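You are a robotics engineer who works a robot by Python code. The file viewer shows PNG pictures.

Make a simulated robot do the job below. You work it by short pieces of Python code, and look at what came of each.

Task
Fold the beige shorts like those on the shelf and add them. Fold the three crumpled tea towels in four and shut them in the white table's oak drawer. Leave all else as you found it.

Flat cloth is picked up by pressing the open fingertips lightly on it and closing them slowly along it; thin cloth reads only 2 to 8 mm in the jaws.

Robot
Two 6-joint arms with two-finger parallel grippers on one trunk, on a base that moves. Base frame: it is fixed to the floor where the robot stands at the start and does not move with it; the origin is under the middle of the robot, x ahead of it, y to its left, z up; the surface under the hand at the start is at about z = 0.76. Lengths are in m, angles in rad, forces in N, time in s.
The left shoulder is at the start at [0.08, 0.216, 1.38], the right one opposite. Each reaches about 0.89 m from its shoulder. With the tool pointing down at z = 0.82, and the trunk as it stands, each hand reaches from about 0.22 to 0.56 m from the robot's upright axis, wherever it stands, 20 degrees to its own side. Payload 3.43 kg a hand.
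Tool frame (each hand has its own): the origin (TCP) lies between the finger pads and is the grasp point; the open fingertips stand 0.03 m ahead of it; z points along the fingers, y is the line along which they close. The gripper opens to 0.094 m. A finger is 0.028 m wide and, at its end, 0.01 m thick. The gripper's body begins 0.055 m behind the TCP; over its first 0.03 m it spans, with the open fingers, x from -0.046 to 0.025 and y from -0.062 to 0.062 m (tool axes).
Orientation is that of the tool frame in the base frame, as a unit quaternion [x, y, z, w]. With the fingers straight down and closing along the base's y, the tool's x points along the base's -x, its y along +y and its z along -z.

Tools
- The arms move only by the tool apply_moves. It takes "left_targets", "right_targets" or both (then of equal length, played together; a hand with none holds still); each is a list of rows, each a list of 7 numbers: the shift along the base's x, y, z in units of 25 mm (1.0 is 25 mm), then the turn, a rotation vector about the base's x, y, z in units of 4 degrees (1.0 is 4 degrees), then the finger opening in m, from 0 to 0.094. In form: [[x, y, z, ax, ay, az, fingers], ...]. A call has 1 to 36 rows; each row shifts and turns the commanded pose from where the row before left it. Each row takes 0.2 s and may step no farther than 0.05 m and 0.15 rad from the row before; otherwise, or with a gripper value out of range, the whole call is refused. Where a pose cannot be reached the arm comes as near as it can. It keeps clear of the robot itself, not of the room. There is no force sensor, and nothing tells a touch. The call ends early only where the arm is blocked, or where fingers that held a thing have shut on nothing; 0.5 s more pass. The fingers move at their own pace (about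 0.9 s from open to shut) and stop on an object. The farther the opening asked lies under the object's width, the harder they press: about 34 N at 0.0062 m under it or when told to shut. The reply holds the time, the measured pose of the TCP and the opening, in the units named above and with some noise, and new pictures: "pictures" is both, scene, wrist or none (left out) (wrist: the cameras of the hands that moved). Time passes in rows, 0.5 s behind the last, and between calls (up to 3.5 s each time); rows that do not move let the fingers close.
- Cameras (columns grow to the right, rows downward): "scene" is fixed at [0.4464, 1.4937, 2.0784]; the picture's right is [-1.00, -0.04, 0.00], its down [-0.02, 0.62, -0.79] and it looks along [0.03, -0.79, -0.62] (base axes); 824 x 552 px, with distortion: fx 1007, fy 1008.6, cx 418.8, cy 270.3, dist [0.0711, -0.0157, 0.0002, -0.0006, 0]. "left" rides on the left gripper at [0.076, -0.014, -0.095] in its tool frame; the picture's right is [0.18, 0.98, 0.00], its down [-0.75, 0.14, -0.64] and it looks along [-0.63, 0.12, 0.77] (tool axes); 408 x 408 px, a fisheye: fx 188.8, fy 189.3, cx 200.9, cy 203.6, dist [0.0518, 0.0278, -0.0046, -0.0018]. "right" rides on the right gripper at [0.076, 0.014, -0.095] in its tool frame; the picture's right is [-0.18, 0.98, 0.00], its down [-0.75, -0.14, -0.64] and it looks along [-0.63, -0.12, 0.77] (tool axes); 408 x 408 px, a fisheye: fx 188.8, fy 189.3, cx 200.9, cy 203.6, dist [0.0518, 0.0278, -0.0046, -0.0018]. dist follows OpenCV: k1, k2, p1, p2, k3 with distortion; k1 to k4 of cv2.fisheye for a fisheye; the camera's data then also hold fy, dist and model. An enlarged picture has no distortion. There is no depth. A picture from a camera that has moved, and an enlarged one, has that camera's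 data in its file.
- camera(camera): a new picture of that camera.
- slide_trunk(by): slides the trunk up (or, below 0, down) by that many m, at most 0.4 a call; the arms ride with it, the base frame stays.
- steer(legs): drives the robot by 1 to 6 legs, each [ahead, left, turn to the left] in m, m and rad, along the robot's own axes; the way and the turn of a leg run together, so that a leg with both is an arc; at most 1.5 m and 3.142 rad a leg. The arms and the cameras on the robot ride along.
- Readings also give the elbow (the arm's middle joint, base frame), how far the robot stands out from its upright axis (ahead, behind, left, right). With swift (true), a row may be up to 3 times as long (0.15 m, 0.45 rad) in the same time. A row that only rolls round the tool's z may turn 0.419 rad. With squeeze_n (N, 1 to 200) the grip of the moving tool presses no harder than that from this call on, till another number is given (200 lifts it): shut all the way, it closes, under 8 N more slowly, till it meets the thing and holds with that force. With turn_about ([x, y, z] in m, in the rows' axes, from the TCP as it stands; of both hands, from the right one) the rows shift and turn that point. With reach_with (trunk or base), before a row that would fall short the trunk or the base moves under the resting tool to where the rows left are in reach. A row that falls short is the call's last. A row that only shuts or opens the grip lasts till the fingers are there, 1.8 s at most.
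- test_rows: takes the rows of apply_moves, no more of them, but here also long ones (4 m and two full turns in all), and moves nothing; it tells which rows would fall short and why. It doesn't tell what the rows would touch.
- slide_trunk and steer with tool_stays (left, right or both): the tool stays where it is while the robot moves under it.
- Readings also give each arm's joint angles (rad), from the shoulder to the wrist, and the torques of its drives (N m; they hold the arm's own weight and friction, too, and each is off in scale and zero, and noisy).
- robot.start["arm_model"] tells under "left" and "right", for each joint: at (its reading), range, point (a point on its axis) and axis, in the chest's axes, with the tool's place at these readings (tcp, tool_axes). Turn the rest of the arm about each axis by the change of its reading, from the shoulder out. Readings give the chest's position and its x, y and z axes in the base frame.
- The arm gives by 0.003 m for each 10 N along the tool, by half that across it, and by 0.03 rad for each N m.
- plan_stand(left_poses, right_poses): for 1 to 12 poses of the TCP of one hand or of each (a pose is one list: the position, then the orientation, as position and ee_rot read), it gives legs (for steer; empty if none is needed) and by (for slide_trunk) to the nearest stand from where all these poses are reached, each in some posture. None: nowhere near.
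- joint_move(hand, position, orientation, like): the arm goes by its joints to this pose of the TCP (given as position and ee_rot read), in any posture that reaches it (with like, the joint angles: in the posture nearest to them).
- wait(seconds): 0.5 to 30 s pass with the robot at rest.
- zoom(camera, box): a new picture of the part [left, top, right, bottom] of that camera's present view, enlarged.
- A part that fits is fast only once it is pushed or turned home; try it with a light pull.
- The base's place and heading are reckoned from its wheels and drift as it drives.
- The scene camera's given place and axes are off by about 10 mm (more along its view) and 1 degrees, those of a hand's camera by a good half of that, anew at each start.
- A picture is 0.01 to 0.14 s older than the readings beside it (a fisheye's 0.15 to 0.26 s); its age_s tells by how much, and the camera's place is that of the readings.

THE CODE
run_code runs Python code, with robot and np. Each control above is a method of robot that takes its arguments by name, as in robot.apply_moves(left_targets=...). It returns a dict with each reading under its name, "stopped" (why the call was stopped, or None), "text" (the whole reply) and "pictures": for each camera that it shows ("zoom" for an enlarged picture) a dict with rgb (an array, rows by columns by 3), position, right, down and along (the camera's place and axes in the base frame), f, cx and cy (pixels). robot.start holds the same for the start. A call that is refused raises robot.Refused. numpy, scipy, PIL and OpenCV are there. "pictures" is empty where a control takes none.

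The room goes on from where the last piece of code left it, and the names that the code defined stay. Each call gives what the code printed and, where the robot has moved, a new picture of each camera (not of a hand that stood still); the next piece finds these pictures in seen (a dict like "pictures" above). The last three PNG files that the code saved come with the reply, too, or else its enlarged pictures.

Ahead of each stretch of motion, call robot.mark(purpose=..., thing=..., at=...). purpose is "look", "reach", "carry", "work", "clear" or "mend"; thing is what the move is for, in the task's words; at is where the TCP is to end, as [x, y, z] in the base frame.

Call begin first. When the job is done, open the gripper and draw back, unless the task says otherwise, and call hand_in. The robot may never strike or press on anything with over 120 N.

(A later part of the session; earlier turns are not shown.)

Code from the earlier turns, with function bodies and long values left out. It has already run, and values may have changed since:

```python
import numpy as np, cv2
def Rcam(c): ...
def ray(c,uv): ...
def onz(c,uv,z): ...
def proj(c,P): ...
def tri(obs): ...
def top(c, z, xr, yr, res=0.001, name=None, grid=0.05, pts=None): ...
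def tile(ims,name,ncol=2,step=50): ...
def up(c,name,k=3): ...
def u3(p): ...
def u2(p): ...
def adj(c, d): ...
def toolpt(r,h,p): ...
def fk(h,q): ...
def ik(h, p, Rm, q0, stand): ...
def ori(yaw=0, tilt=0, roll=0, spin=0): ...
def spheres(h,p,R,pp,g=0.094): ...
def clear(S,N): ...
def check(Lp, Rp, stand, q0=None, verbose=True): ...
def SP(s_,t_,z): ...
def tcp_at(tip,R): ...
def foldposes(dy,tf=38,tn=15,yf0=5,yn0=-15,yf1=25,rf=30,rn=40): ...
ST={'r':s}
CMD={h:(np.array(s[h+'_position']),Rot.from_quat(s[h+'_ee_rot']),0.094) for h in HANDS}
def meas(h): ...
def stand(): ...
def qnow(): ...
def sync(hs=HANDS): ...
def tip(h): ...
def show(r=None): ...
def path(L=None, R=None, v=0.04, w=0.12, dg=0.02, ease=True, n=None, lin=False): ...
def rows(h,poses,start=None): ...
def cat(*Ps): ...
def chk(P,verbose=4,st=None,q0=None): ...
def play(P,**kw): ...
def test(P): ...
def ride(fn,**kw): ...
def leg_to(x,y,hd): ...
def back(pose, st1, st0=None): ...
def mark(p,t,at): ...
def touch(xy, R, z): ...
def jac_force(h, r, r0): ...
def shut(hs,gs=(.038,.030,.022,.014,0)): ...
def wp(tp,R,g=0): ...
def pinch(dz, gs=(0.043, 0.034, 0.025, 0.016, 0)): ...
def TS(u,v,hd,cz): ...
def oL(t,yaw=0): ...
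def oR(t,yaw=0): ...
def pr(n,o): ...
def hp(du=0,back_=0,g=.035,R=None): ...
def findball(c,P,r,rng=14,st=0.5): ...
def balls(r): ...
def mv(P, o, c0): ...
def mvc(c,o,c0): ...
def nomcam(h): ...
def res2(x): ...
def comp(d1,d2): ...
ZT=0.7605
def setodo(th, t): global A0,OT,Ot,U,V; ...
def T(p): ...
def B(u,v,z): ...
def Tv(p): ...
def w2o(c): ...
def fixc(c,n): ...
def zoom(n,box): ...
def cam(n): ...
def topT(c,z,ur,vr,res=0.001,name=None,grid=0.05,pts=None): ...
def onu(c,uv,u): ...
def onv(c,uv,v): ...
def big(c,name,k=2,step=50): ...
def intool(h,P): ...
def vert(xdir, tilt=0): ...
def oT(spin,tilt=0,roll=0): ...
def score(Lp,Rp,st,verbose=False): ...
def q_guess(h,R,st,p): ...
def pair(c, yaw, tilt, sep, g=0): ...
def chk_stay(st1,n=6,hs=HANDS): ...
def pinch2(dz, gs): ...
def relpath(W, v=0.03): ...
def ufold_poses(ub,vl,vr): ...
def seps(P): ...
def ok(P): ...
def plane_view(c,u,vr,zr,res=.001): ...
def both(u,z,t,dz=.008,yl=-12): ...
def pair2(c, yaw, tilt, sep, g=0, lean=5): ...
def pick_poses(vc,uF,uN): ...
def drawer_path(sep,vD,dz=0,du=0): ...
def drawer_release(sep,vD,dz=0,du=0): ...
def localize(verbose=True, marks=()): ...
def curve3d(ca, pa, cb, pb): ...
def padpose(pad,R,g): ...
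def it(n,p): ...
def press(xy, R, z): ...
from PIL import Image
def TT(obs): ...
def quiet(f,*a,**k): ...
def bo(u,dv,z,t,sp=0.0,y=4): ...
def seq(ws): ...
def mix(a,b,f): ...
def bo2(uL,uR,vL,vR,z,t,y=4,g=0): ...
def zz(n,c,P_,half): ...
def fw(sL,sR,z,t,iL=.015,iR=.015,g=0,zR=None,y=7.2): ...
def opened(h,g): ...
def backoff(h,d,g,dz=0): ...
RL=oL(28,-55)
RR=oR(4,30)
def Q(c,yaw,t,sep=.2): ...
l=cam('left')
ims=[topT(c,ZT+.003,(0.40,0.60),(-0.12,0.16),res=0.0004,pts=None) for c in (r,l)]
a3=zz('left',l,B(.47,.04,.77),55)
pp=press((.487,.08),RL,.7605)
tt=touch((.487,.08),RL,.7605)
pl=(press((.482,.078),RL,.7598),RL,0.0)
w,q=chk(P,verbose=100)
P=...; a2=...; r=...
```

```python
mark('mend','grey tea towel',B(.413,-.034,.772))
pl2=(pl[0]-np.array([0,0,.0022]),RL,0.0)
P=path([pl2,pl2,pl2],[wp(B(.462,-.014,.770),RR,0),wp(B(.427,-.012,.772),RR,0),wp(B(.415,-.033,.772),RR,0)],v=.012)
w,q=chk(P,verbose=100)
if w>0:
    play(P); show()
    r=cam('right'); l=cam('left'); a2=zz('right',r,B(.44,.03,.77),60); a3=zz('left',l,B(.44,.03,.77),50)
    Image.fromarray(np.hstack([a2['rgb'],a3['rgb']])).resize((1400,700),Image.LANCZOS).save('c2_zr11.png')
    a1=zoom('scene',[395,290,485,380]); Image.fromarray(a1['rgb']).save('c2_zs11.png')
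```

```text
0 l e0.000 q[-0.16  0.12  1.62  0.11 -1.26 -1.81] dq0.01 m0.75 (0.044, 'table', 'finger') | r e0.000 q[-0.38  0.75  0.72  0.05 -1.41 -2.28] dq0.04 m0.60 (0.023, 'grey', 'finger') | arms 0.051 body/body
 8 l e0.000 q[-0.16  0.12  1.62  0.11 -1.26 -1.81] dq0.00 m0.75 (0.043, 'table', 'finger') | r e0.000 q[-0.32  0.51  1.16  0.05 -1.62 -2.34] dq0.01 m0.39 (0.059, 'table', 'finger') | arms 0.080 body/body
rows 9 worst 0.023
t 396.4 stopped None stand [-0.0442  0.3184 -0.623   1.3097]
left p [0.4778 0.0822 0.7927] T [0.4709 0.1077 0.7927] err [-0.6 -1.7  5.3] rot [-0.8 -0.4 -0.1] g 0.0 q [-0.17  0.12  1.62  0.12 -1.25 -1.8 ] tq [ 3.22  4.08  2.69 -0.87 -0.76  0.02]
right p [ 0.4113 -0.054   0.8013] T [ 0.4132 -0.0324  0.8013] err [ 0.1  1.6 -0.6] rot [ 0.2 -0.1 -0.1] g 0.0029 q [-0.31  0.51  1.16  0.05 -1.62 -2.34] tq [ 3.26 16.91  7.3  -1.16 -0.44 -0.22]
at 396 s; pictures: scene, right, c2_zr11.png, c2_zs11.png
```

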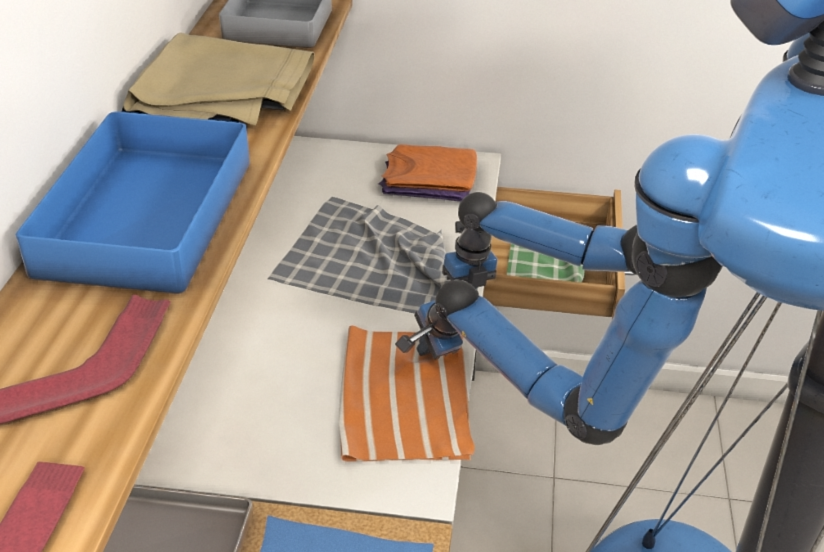

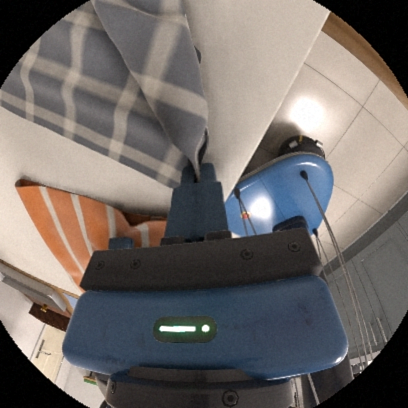

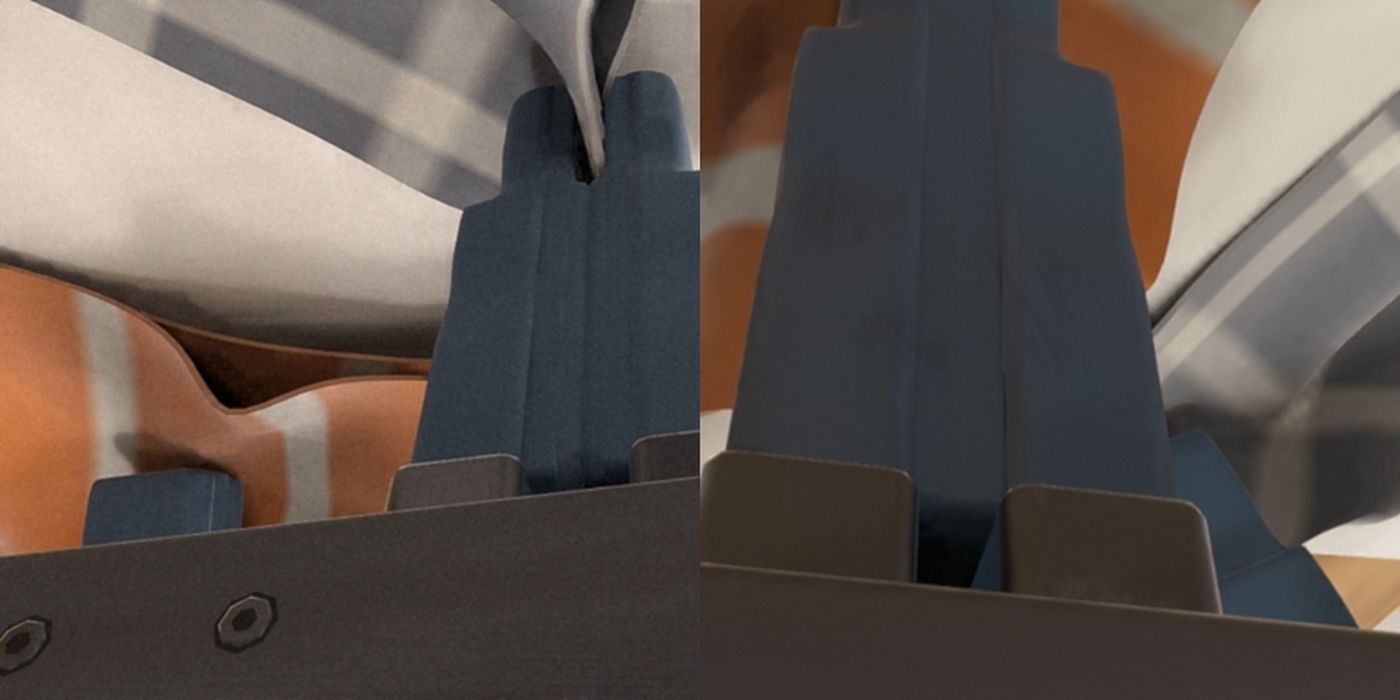

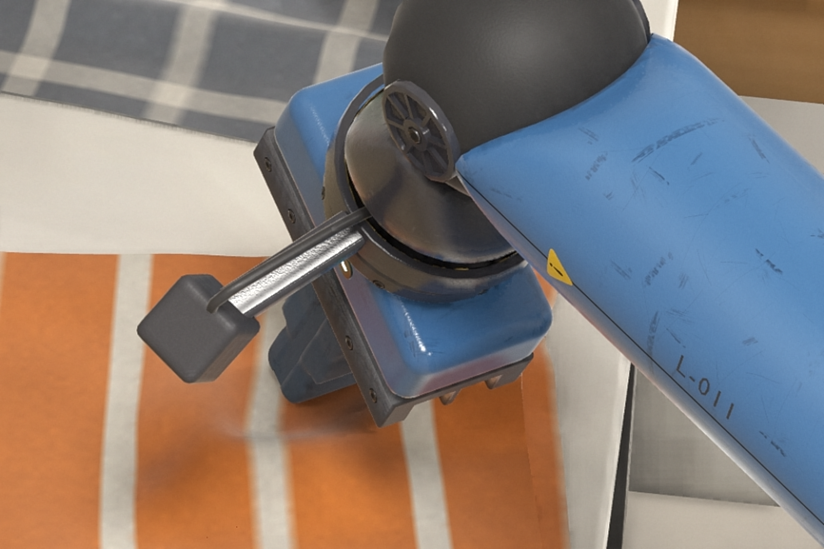

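```python
mark('mend','orange tea towel',B(.35,.10,.80))
RL2=oL(58,-25)
p0=CMD['left'][0]
L_=[(p0+np.array([0,0,.03]),RL,0.0),wp(B(.42,.115,.82),oL(42,-42),.02),wp(B(.355,.105,.80),RL2,.04)]
P=path(L_,None,v=.03)
w,q=chk(P)
if w>0 and ok(P):
    play(P); show()
    s=cam('scene'); r=cam('right'); l=cam('left')
    a2=zz('right',r,B(.44,.03,.77),60); a3=zz('left',l,B(.43,.04,.77),50)
    Image.fromarray(np.hstack([a2['rgb'],a3['rgb']])).resize((1400,700),Image.LANCZOS).save('c2_zr12.png')
    a1=zoom('scene',[405,290,485,370]); Image.fromarray(a1['rgb']).save('c2_zs12.png')
    topT(s,ZT+.004,(0.33,0.72),(-0.2,0.45),res=0.0008,name='c2_top12.png')
```

```text
0 l e0.000 q[-0.16  0.12  1.66  0.11 -1.3  -1.81] dq0.04 m0.71 (0.056, 'table', 'finger') | r e0.000 q[-0.32  0.51  1.16  0.05 -1.62 -2.34] dq0.01 m0.39 (0.059, 'table', 'finger') | arms 0.079 body/body
 4 l e0.000 q[-0.37 -0.18  2.   -0.17 -1.09 -1.33] dq0.20 m0.56 (0.089, 'table', 'finger') | r e0.000 q[-0.32  0.51  1.16  0.05 -1.62 -2.34] dq0.00 m0.39 (0.059, 'table', 'finger') | arms 0.103 finger/body
 8 l e0.000 q[-0.8  -0.24  1.85 -0.89 -1.05 -0.42] dq0.12 m0.71 (0.088, 'table', 'finger') | r e0.000 q[-0.32  0.51  1.16  0.05 -1.62 -2.34] dq0.00 m0.39 (0.059, 'table', 'finger') | arms 0.097 fore/upper
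rows 9 worst 0.056
t 399.1 stopped None stand [-0.0443  0.3183 -0.623   1.3097]
left p [0.3399 0.0987 0.8153] T [0.3323 0.1154 0.8153] err [ 0.3 -0.3 -0.6] rot [-0.2  0.1 -0.2] g 0.0409 q [-0.8  -0.24  1.84 -0.89 -1.06 -0.42] tq [ 1.19  3.42  9.4  -0.66  0.51  0.04]
right p [ 0.4112 -0.0563  0.8005] T [ 0.4132 -0.0347  0.8005] err [ 0.  -0.7 -1.4] rot [0.2 0.2 0.1] g 0.0027 q [-0.31  0.51  1.16  0.05 -1.62 -2.35] tq [ 0.32 17.24  7.44  0.12  0.09 -0.08]
at 399 s; pictures: scene, left, c2_zr12.png, c2_zs12.png, c2_top12.png
```

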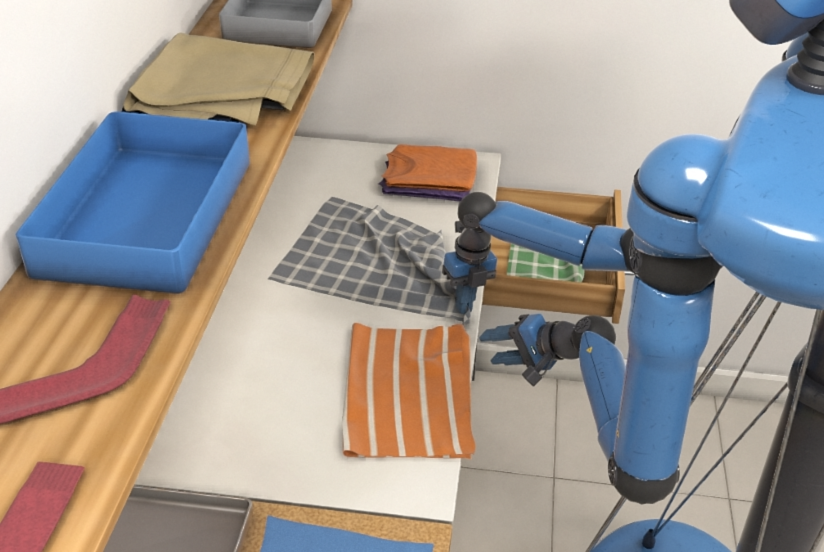

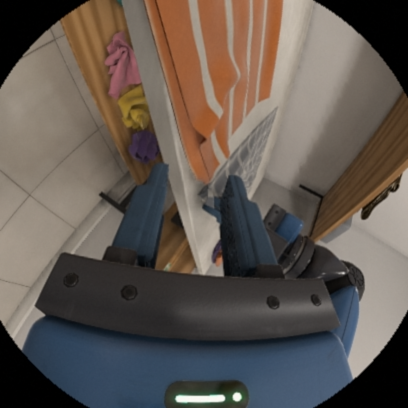

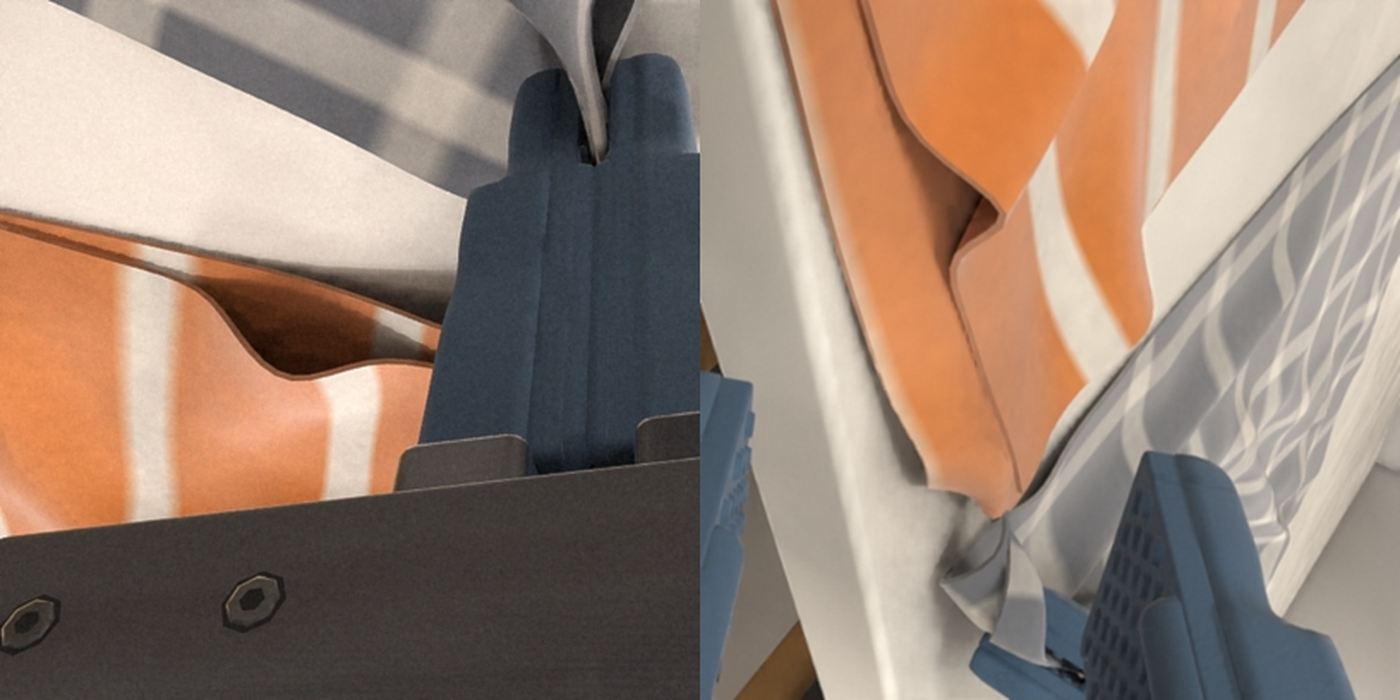

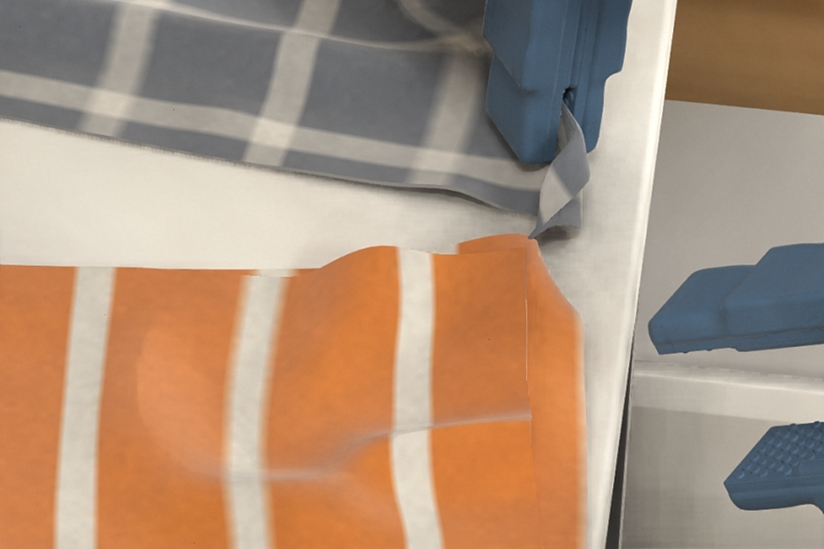

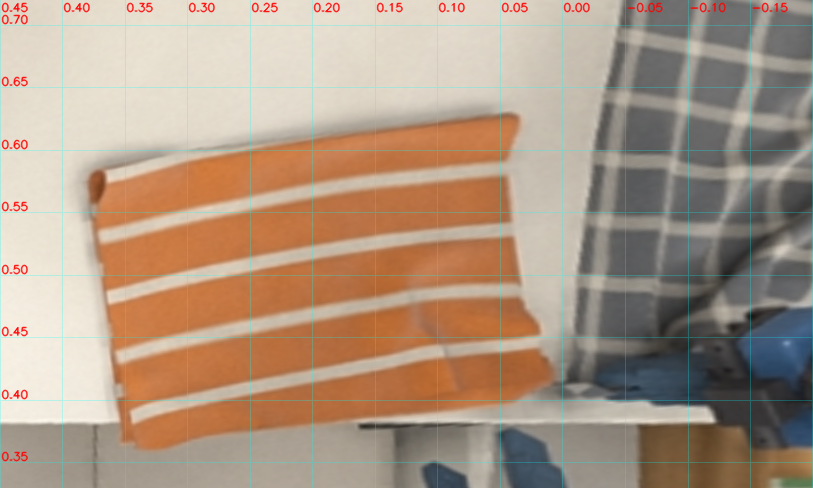

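```python
mark('mend','orange tea towel',B(.405,-.02,.825))
RL2=oL(63,-18)
P=path([wp(B(.362,.068,.792),RL2,.036)],[wp(B(.408,-.024,.80),RR,0),wp(B(.404,-.016,.826),RR,0)],v=.018) if False else path([wp(B(.358,.085,.796),oL(60,-22),.038),wp(B(.362,.066,.792),RL2,.036)],[wp(B(.408,-.026,.80),RR,0),wp(B(.404,-.017,.826),RR,0)],v=.018)
w,q=chk(P,verbose=100)
if w>0 and ok(P):
    play(P); show()
    s=cam('scene'); r=cam('right'); l=cam('left')
    a2=zz('right',r,B(.42,.03,.79),60); a3=zz('left',l,B(.41,.04,.79),50)
    Image.fromarray(np.hstack([a2['rgb'],a3['rgb']])).resize((1400,700),Image.LANCZOS).save('c2_zr13.png')
    a1=zoom('scene',[425,285,505,355]); Image.fromarray(a1['rgb']).save('c2_zs13.png')
```

```text
0 l e0.000 q[-0.8  -0.23  1.83 -0.91 -1.06 -0.4 ] dq0.02 m0.73 (0.087, 'table', 'finger') | r e0.000 q[-0.32  0.5   1.2   0.05 -1.65 -2.33] dq0.03 m0.36 (0.065, 'table', 'finger') | arms 0.093 fore/upper
 4 l e0.000 q[-0.87 -0.08  1.62 -1.07 -1.15 -0.19] dq0.03 m0.86 (0.078, 'table', 'finger') | r e0.000 q[-0.34  0.48  1.39  0.05 -1.81 -2.3 ] dq0.02 m0.20 (0.113, 'grey', 'finger') | arms 0.062 fore/upper
rows 5 worst 0.03
t 401.3 stopped None stand [-0.0443  0.3183 -0.623   1.3097]
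left p [0.3419 0.0569 0.8051] T [0.3369 0.0738 0.8051] err [ 0.3 -0.4 -0.5] rot [-0.  -0.2  0.1] g 0.0351 q [-0.88 -0.07  1.61 -1.07 -1.16 -0.18] tq [ 0.65  5.51  8.99 -0.82  0.2   0.06]
right p [ 0.4009 -0.0388  0.8554] T [ 0.4019 -0.0179  0.8554] err [-0.3  0.2 -0.5] rot [0.  0.2 0.1] g 0.0027 q [-0.34  0.47  1.39  0.05 -1.81 -2.31] tq [-0.09 16.3   7.5   0.11  0.   -0.05]
at 402 s; pictures: scene, right, left, c2_zr13.png, c2_zs13.png
```

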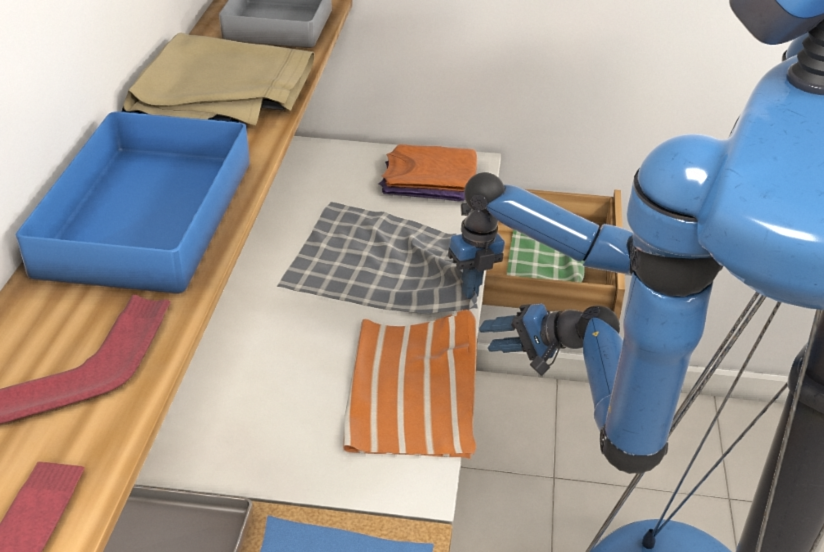

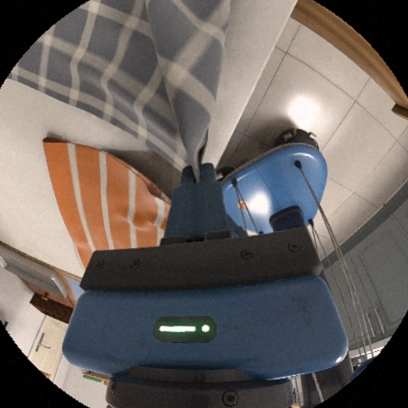

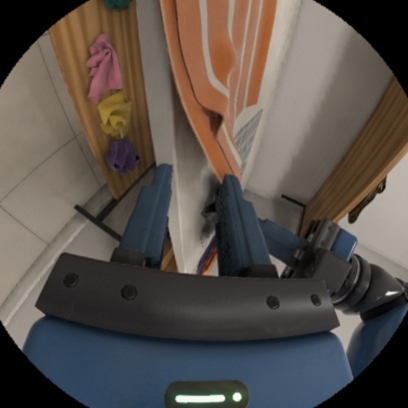

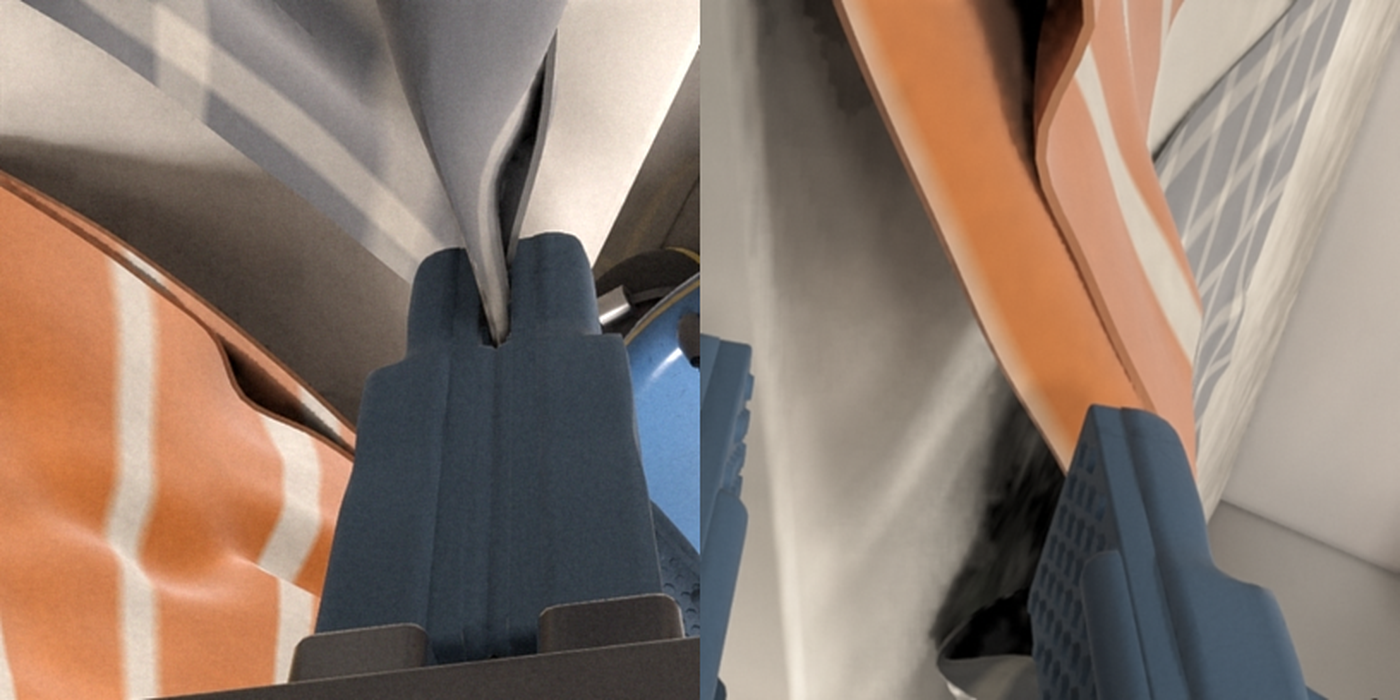

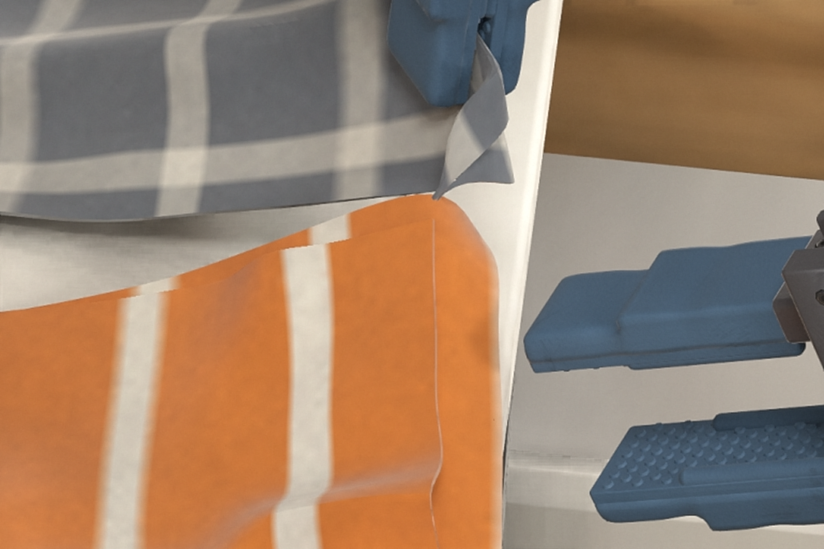

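```python
def ray_curve(c1,uv,c2,poly,zs=np.arange(.755,.90,.0005)):
    poly=np.array(poly,float); best=None
    for z in zs:
        p=np.ravel(onz(c1,uv,z)); q=np.ravel(proj(c2,p))[:2]
        for a,b in zip(poly[:-1],poly[1:]):
            t=np.clip(np.dot(q-a,b-a)/np.dot(b-a,b-a),0,1); d=np.linalg.norm(a+t*(b-a)-q)
            if best is None or d<best[0]: best=(d,p)
    return np.round(T(best[1]),4),round(best[0],1)
k=408/700
hem=[(135*k,0),(240*k,245*k),(300*k,365*k),(365*k,470*k),(400*k,525*k)]
top=[(385*k,0),(345*k,110*k),(345*k,200*k),(400*k,315*k),(445*k,405*k),(480*k,470*k)]
for uv in [(497,275),(499,320),(500,370),(502,430),(503,500)]:
    print('hem',uv,ray_curve(a1,uv,a3,hem))
for uv in [(434,230),(435,300),(437,370),(440,440)]:
    print('top',uv,ray_curve(a1,uv,a3,top))
for z in (.81,.82,.83): print(z,np.round(T(onz(a1,(435,198),z)),4))
print(T(tip('right')),T(tip('left')))
```

```text
hem (497, 275) (array([0.386 , 0.0434, 0.8095]), np.float64(1.1))
hem (499, 320) (array([0.3843, 0.0531, 0.8035]), np.float64(0.8))
hem (500, 370) (array([0.3827, 0.0642, 0.797 ]), np.float64(0.7))
hem (502, 430) (array([0.3807, 0.0776, 0.7895]), np.float64(0.8))
hem (503, 500) (array([0.3785, 0.0945, 0.782 ]), np.float64(0.2))
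top (434, 230) (array([0.4024, 0.0382, 0.8175]), np.float64(10.2))
top (435, 300) (array([0.4002, 0.0539, 0.8085]), np.float64(0.0))
top (437, 370) (array([0.3978, 0.0694, 0.7995]), np.float64(0.2))
top (440, 440) (array([0.3951, 0.0863, 0.792 ]), np.float64(0.3))
0.81 [[0.4038 0.0171 0.81  ]]
0.82 [[0.4031 0.0289 0.82  ]]
0.83 [[0.4025 0.0408 0.83  ]]
[ 0.4036 -0.0169  0.8255] [0.3624 0.0656 0.7916]
at 402 s; pictures: none, as the robot has not moved
```

```python
mark('mend','orange tea towel',B(.408,.053,.802))
RL3=oL(67,-10)
P=path([wp(B(.376,.058,.803),RL3,.036),wp(B(.408,.053,.801),RL3,.036)],None,v=.018)
P['left']+= [wp(B(.408,.053,.801),RL3,0.0)]
w,q=chk(P,verbose=100)
if w>0 and ok(P):
    play(P); show()
    l=cam('left'); a3=zz('left',l,tip('left'),45)
    Image.fromarray(a3['rgb']).resize((700,700),Image.LANCZOS).save('c2_zr14.png')
    a1=zoom('scene',[425,285,505,355]); Image.fromarray(a1['rgb']).save('c2_zs14.png')
```

```text
0 l e0.000 q[-0.88 -0.06  1.59 -1.09 -1.19 -0.16] dq0.03 m0.82 (0.077, 'table', 'finger') | r e0.000 q[-0.34  0.48  1.39  0.05 -1.81 -2.3 ] dq0.01 m0.20 (0.113, 'grey', 'finger') | arms 0.056 fore/upper
 5 l e0.000 q[-0.8   0.05  1.46 -1.16 -1.19 -0.1 ] dq0.00 m0.82 (0.066, 'table', 'finger') | r e0.000 q[-0.34  0.48  1.39  0.05 -1.81 -2.3 ] dq0.00 m0.20 (0.113, 'grey', 'finger') | arms 0.057 body/body
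rows 6 worst 0.03
t 403.8 stopped None stand [-0.0443  0.3183 -0.623   1.3097]
left p [0.385  0.038  0.8125] T [0.3811 0.0577 0.8125] err [ 0.3 -0.1 -0.2] rot [ 0.2  0.1 -0.2] g 0.0025 q [-0.8   0.05  1.45 -1.16 -1.19 -0.1 ] tq [ 0.66  7.    8.61 -0.77  0.02  0.06]
right p [ 0.4008 -0.0387  0.8551] T [ 0.4018 -0.0178  0.8551] err [-0.4  0.3 -0.8] rot [0.  0.2 0.1] g 0.0027 q [-0.34  0.47  1.39  0.05 -1.81 -2.31] tq [ 0.29 16.51  7.66  0.11  0.07 -0.05]
at 404 s; pictures: scene, left, c2_zr14.png, c2_zs14.png
```

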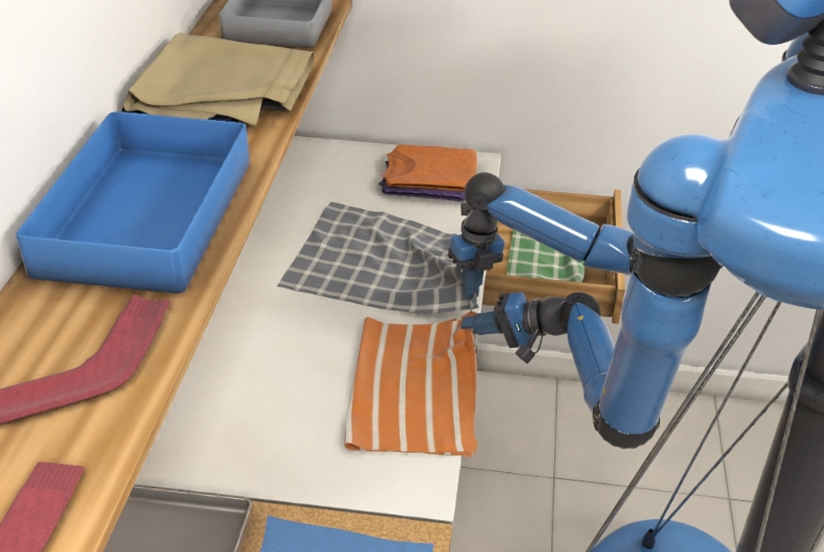

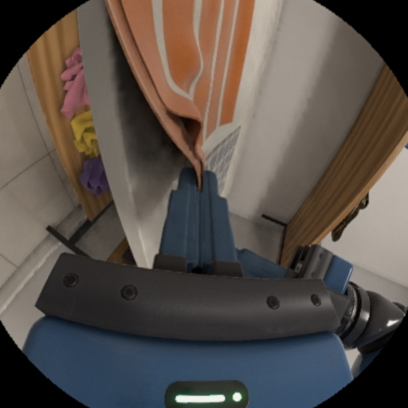

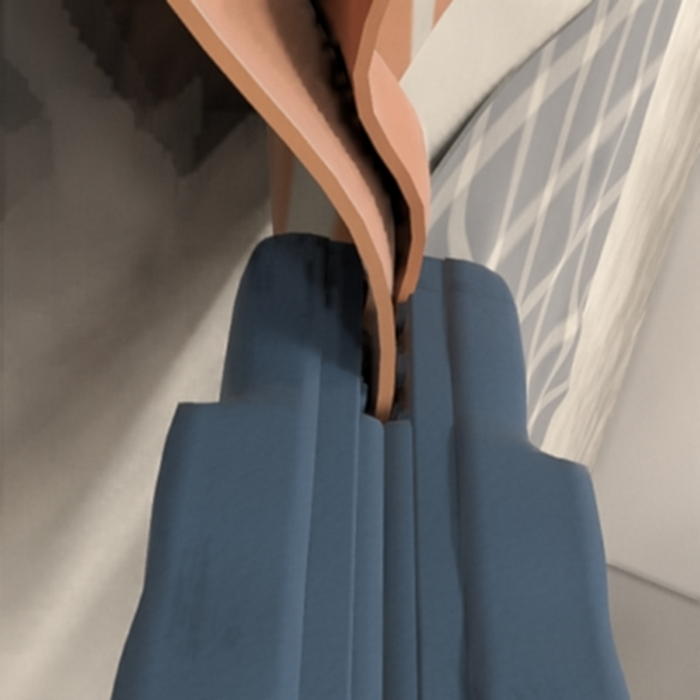

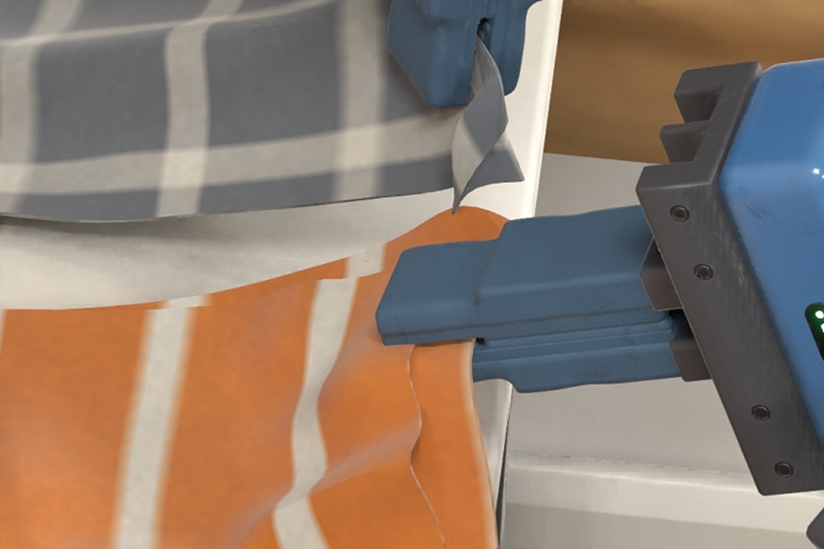

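```python
mark('mend','grey tea towel',B(.404,-.047,.826))
P=path(None,[wp(B(.404,-.047,.826),RR,0)],v=.007,ease=False)
w,q=chk(P,verbose=100)
if w>0:
    play(P); show()
    a1=zoom('scene',[425,275,505,345]); Image.fromarray(a1['rgb']).save('c2_zs15.png')
```

```text
0 l e0.000 q[-0.8   0.05  1.46 -1.16 -1.19 -0.1 ] dq0.01 m0.82 (0.066, 'table', 'finger') | r e0.000 q[-0.33  0.48  1.38  0.05 -1.81 -2.31] dq0.01 m0.20 (0.112, 'grey', 'finger') | arms 0.061 body/body
 4 l e0.000 q[-0.8   0.05  1.46 -1.16 -1.19 -0.1 ] dq0.00 m0.82 (0.066, 'table', 'finger') | r e0.000 q[-0.29  0.5   1.35  0.05 -1.8  -2.36] dq0.01 m0.21 (0.112, 'grey', 'finger') | arms 0.071 fore/fore
rows 5 worst 0.03
t 405.3 stopped None stand [-0.0443  0.3183 -0.623   1.3097]
left p [0.3839 0.0338 0.8152] T [0.3803 0.0535 0.8152] err [-0.8 -4.3  2.5] rot [-0.6 -0.1 -0.8] g 0.0025 q [-0.8   0.06  1.46 -1.16 -1.18 -0.09] tq [ 5.28  2.23  4.64 -0.38 -3.02  0.01]
right p [ 0.3993 -0.066   0.853 ] T [ 0.402  -0.0452  0.853 ] err [-0.   2.9 -2.9] rot [ 0.6  0.2 -0.1] g 0.0029 q [-0.28  0.49  1.35  0.06 -1.8  -2.36] tq [ 6.12 19.94  9.22 -1.95  0.29 -0.29]
at 406 s; pictures: scene, right, left, c2_zs15.png
```

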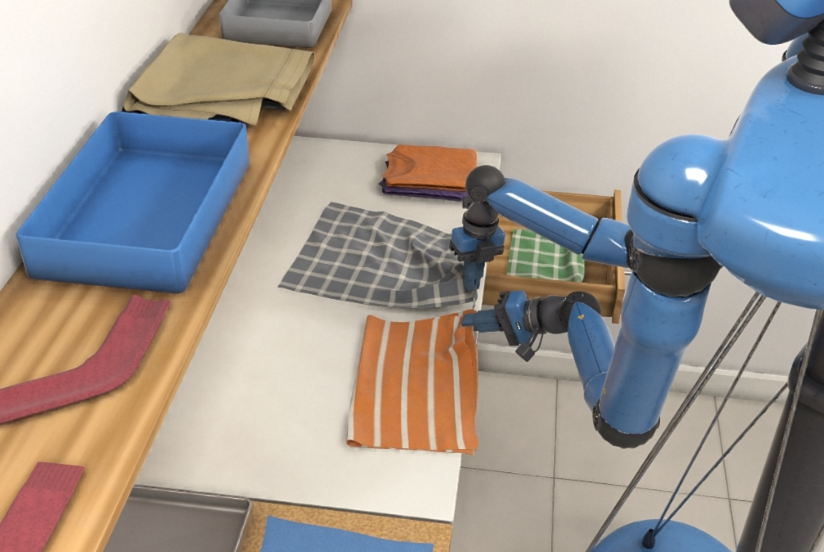

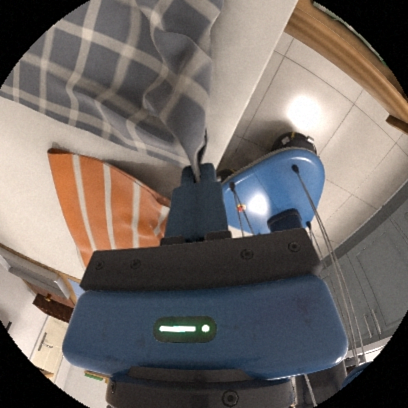

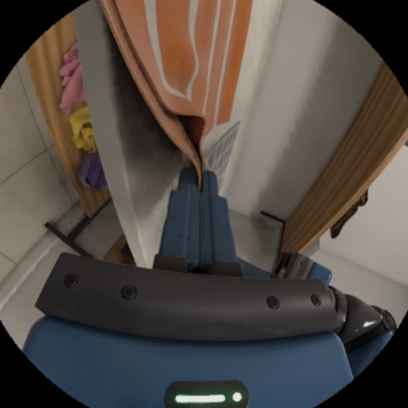

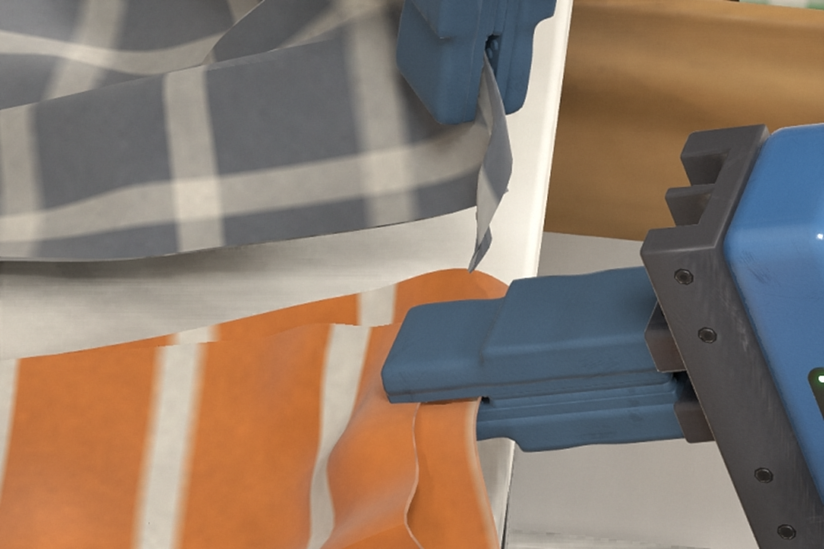

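```python
P=path(None,[wp(B(.404,-.060,.828),RR,0)],v=.005,ease=False)
play(P); show()
a1=zoom('scene',[425,275,505,345]); Image.fromarray(a1['rgb']).save('c2_zs16.png')
```

```text
t 411.1 stopped None stand [-0.0443  0.3183 -0.623   1.3097]
left p [0.3831 0.03   0.8176] T [0.3797 0.0496 0.8176] err [-1.6 -8.1  4.9] rot [-1.2 -0.2 -1.5] g 0.0025 q [-0.81  0.06  1.46 -1.17 -1.17 -0.09] tq [ 8.7  -2.08  1.99 -0.15 -5.65 -0.07]
right p [ 0.3985 -0.0747  0.8538] T [ 0.4017 -0.0539  0.8538] err [ 0.   7.2 -4.1] rot [ 1.2  0.1 -0.1] g 0.0032 q [-0.26  0.5   1.34  0.07 -1.8  -2.38] tq [10.31 22.7  10.04 -3.89  0.86 -0.4 ]
at 411 s; pictures: scene, right, left, c2_zs16.png
```

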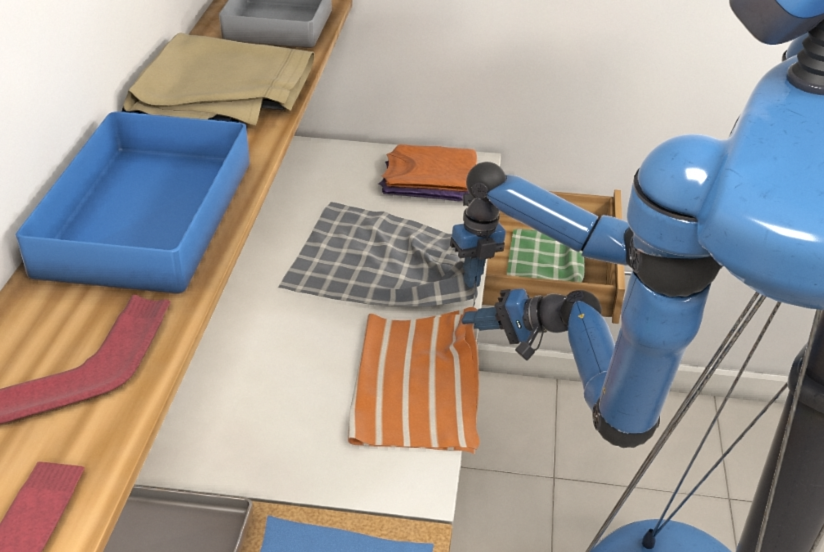

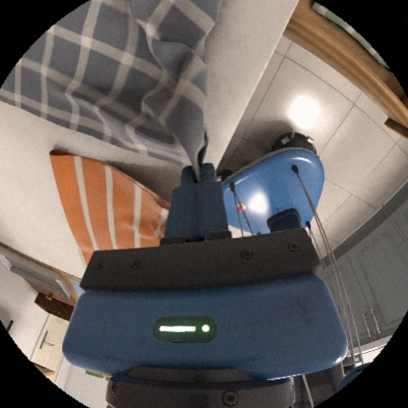

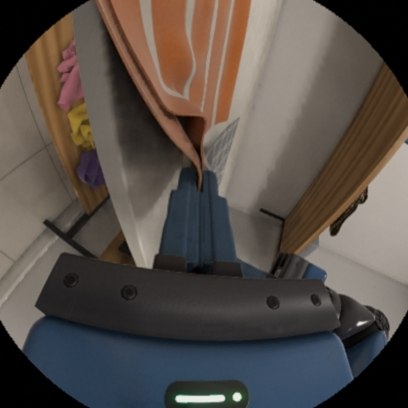

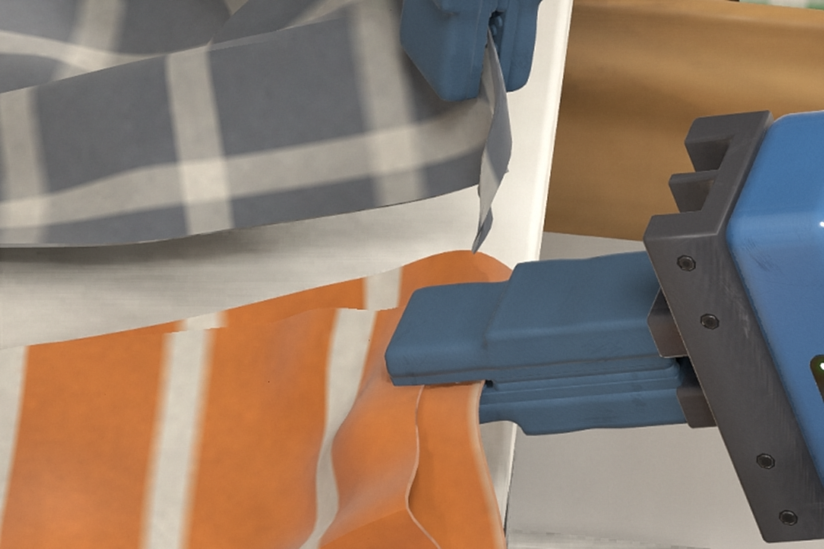

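```python
a1=zoom('scene',[462,297,482,311]); Image.fromarray(a1['rgb']).save('c2_zs17.png')
print(a1['f'],a1['rgb'].shape)
```

```text
15770.3 (549, 824, 3)
at 411 s; pictures: c2_zs17.png
```

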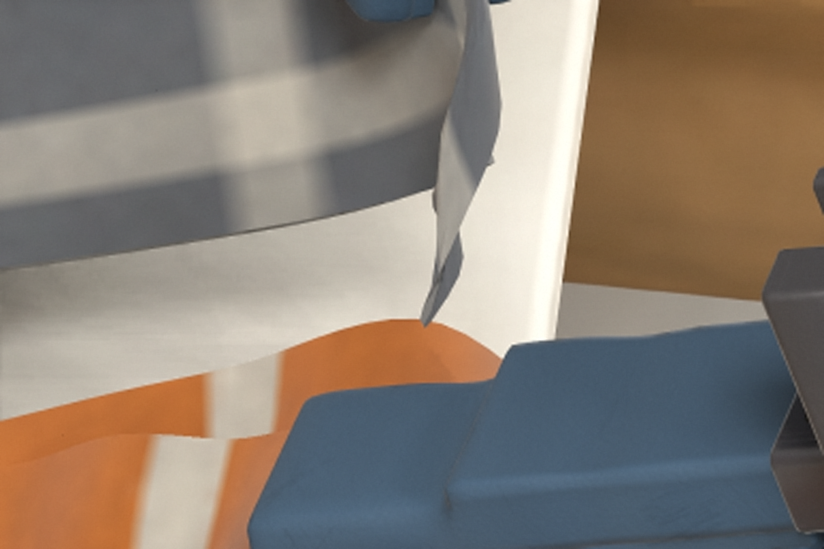

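```python
P=path(None,[wp(B(.404,-.073,.828),RR,0)],v=.005,ease=False)
play(P); show()
a1=zoom('scene',[445,280,505,320]); Image.fromarray(a1['rgb']).save('c2_zs18.png')
```

```text
t 412.1 stopped None stand [-0.0443  0.3183 -0.623   1.3097]
left p [0.3825 0.0262 0.8194] T [0.3794 0.0458 0.8194] err [ -2.2 -11.9   6.7] rot [-1.6 -0.2 -2. ] g 0.0025 q [-0.81  0.06  1.46 -1.17 -1.16 -0.09] tq [12.26 -5.77 -0.28 -0.09 -8.23 -0.1 ]
right p [ 0.3978 -0.0842  0.8526] T [ 0.4016 -0.0634  0.8526] err [ 0.1 10.6 -5.3] rot [ 1.8  0.  -0.1] g 0.0034 q [-0.24  0.51  1.31  0.08 -1.79 -2.4 ] tq [15.26 24.15 10.69 -5.77  1.47 -0.53]
at 412 s; pictures: scene, right, left, c2_zs18.png
```

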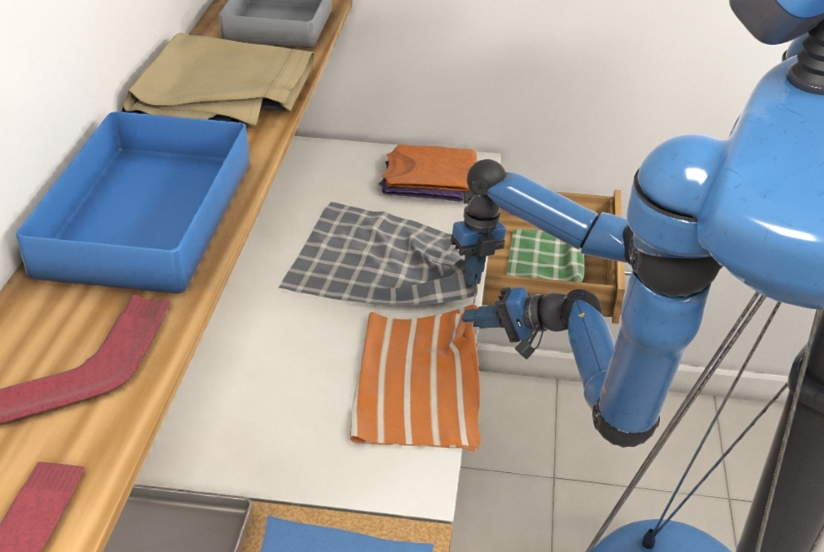

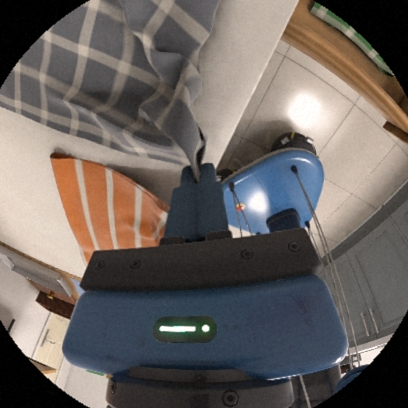

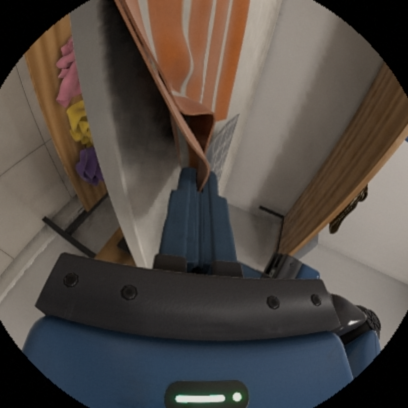

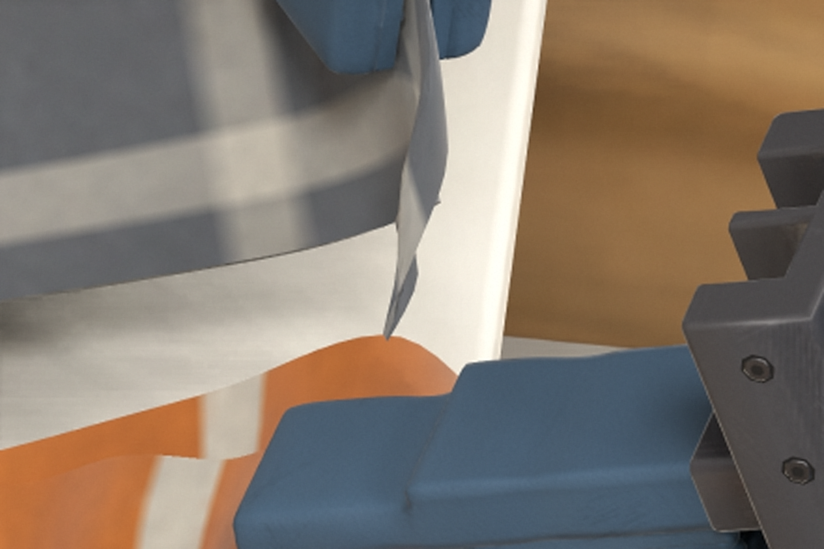

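```python
import glob,os
fs=sorted(glob.glob('*.png'),key=os.path.getmtime)
print(len(fs)); print(fs[-95:])
s0=robot.start['pictures']['scene']['rgb']
Image.fromarray(s0[100:330,220:520]).resize((1200,920),Image.LANCZOS).save('c2_start.png')
```

```text
63
['c.png', 'a.png', 'b.png', 's.png', 'h.png', 't3.png', 't1.png', 't2.png', 'a2.png', 'a1.png', 'b1.png', 'b2.png', 'b3.png', 'c3.png', 'c1.png', 'c2.png', 'd1.png', 'd3.png', 'd2.png', 'b4.png', 'c2_scene0.png', 'c2_z0.png', 'c2_z1.png', 'c2_lr0.png', 'c2_zr0.png', 'c2_zr1.png', 'c2_zs1.png', 'c2_top0.png', 'c2_zs2.png', 'c2_zr2.png', 'c2_top1.png', 'c2_edge0.png', 'c2_top2.png', 'c2_zs3.png', 'c2_zs4.png', 'c2_top3.png', 'c2_zr4.png', 'c2_jaws0.png', 'c2_top4.png', 'c2_zs5.png', 'c2_zr5.png', 'c2_zs6.png', 'c2_top5.png', 'c2_zs7.png', 'c2_zr7.png', 'c2_zs8.png', 'c2_zr8.png', 'c2_top6.png', 'c2_zr9.png', 'c2_zr10.png', 'c2_zr11.png', 'c2_zs11.png', 'c2_zr12.png', 'c2_zs12.png', 'c2_top12.png', 'c2_zr13.png', 'c2_zs13.png', 'c2_zr14.png', 'c2_zs14.png', 'c2_zs15.png', 'c2_zs16.png', 'c2_zs17.png', 'c2_zs18.png']
at 412 s; pictures: c2_start.png
```

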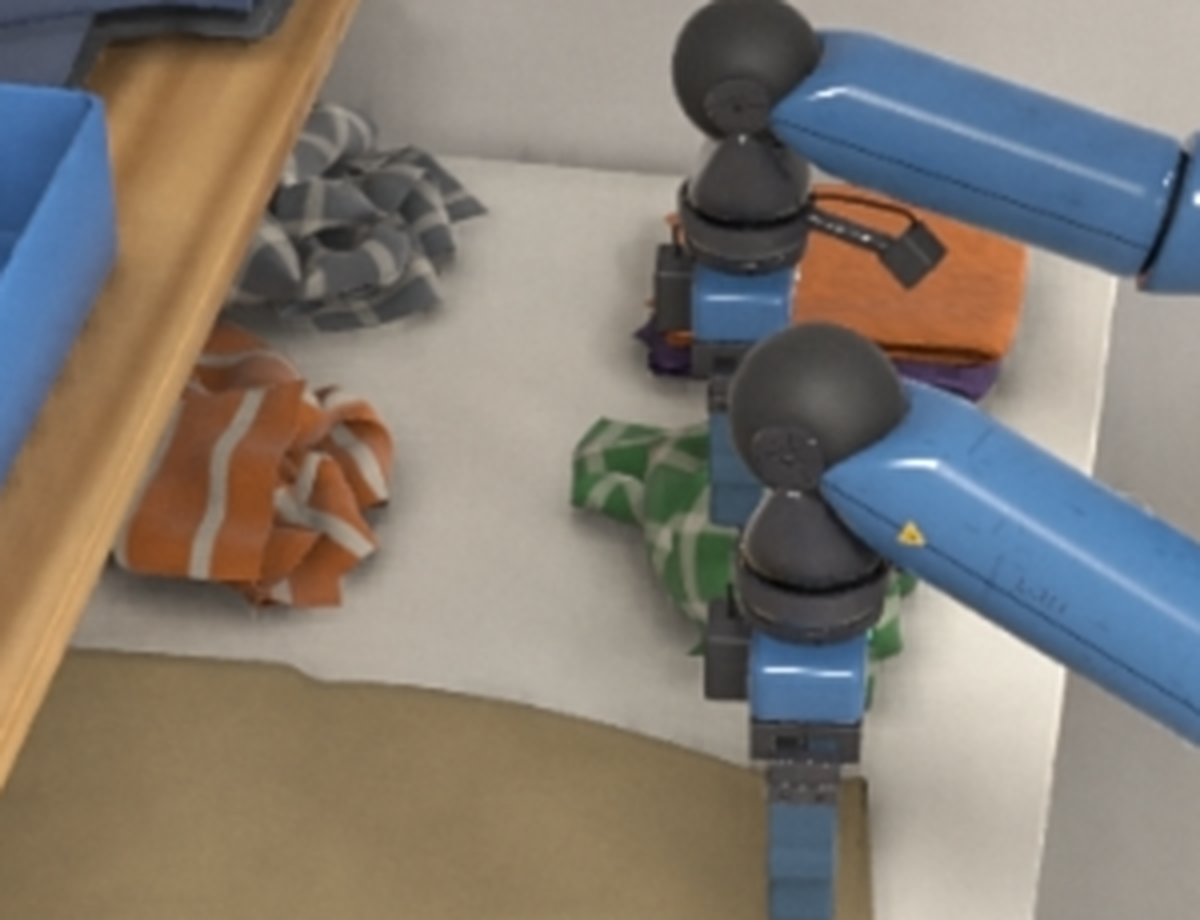

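```python
r_=robot.wait(seconds=2.0); ST['r']=r_; show()
a1=zoom('scene',[445,280,505,320]); Image.fromarray(a1['rgb']).save('c2_zs19.png')
```

```text
t 414.3 stopped None stand [-0.0443  0.3183 -0.623   1.3097]
left p [0.3825 0.0261 0.8194] T [0.3794 0.0457 0.8194] err [ -2.2 -12.    6.7] rot [-1.6 -0.2 -2. ] g 0.0025 q [-0.81  0.06  1.46 -1.17 -1.16 -0.09] tq [12.29 -5.99 -0.25 -0.12 -8.32 -0.1 ]
right p [ 0.3978 -0.0842  0.8526] T [ 0.4016 -0.0634  0.8526] err [ 0.1 10.6 -5.3] rot [ 1.8  0.  -0.1] g 0.0034 q [-0.24  0.51  1.31  0.08 -1.79 -2.4 ] tq [14.7  24.14 10.86 -5.83  1.37 -0.5 ]
at 414 s; pictures: scene, c2_zs19.png
```

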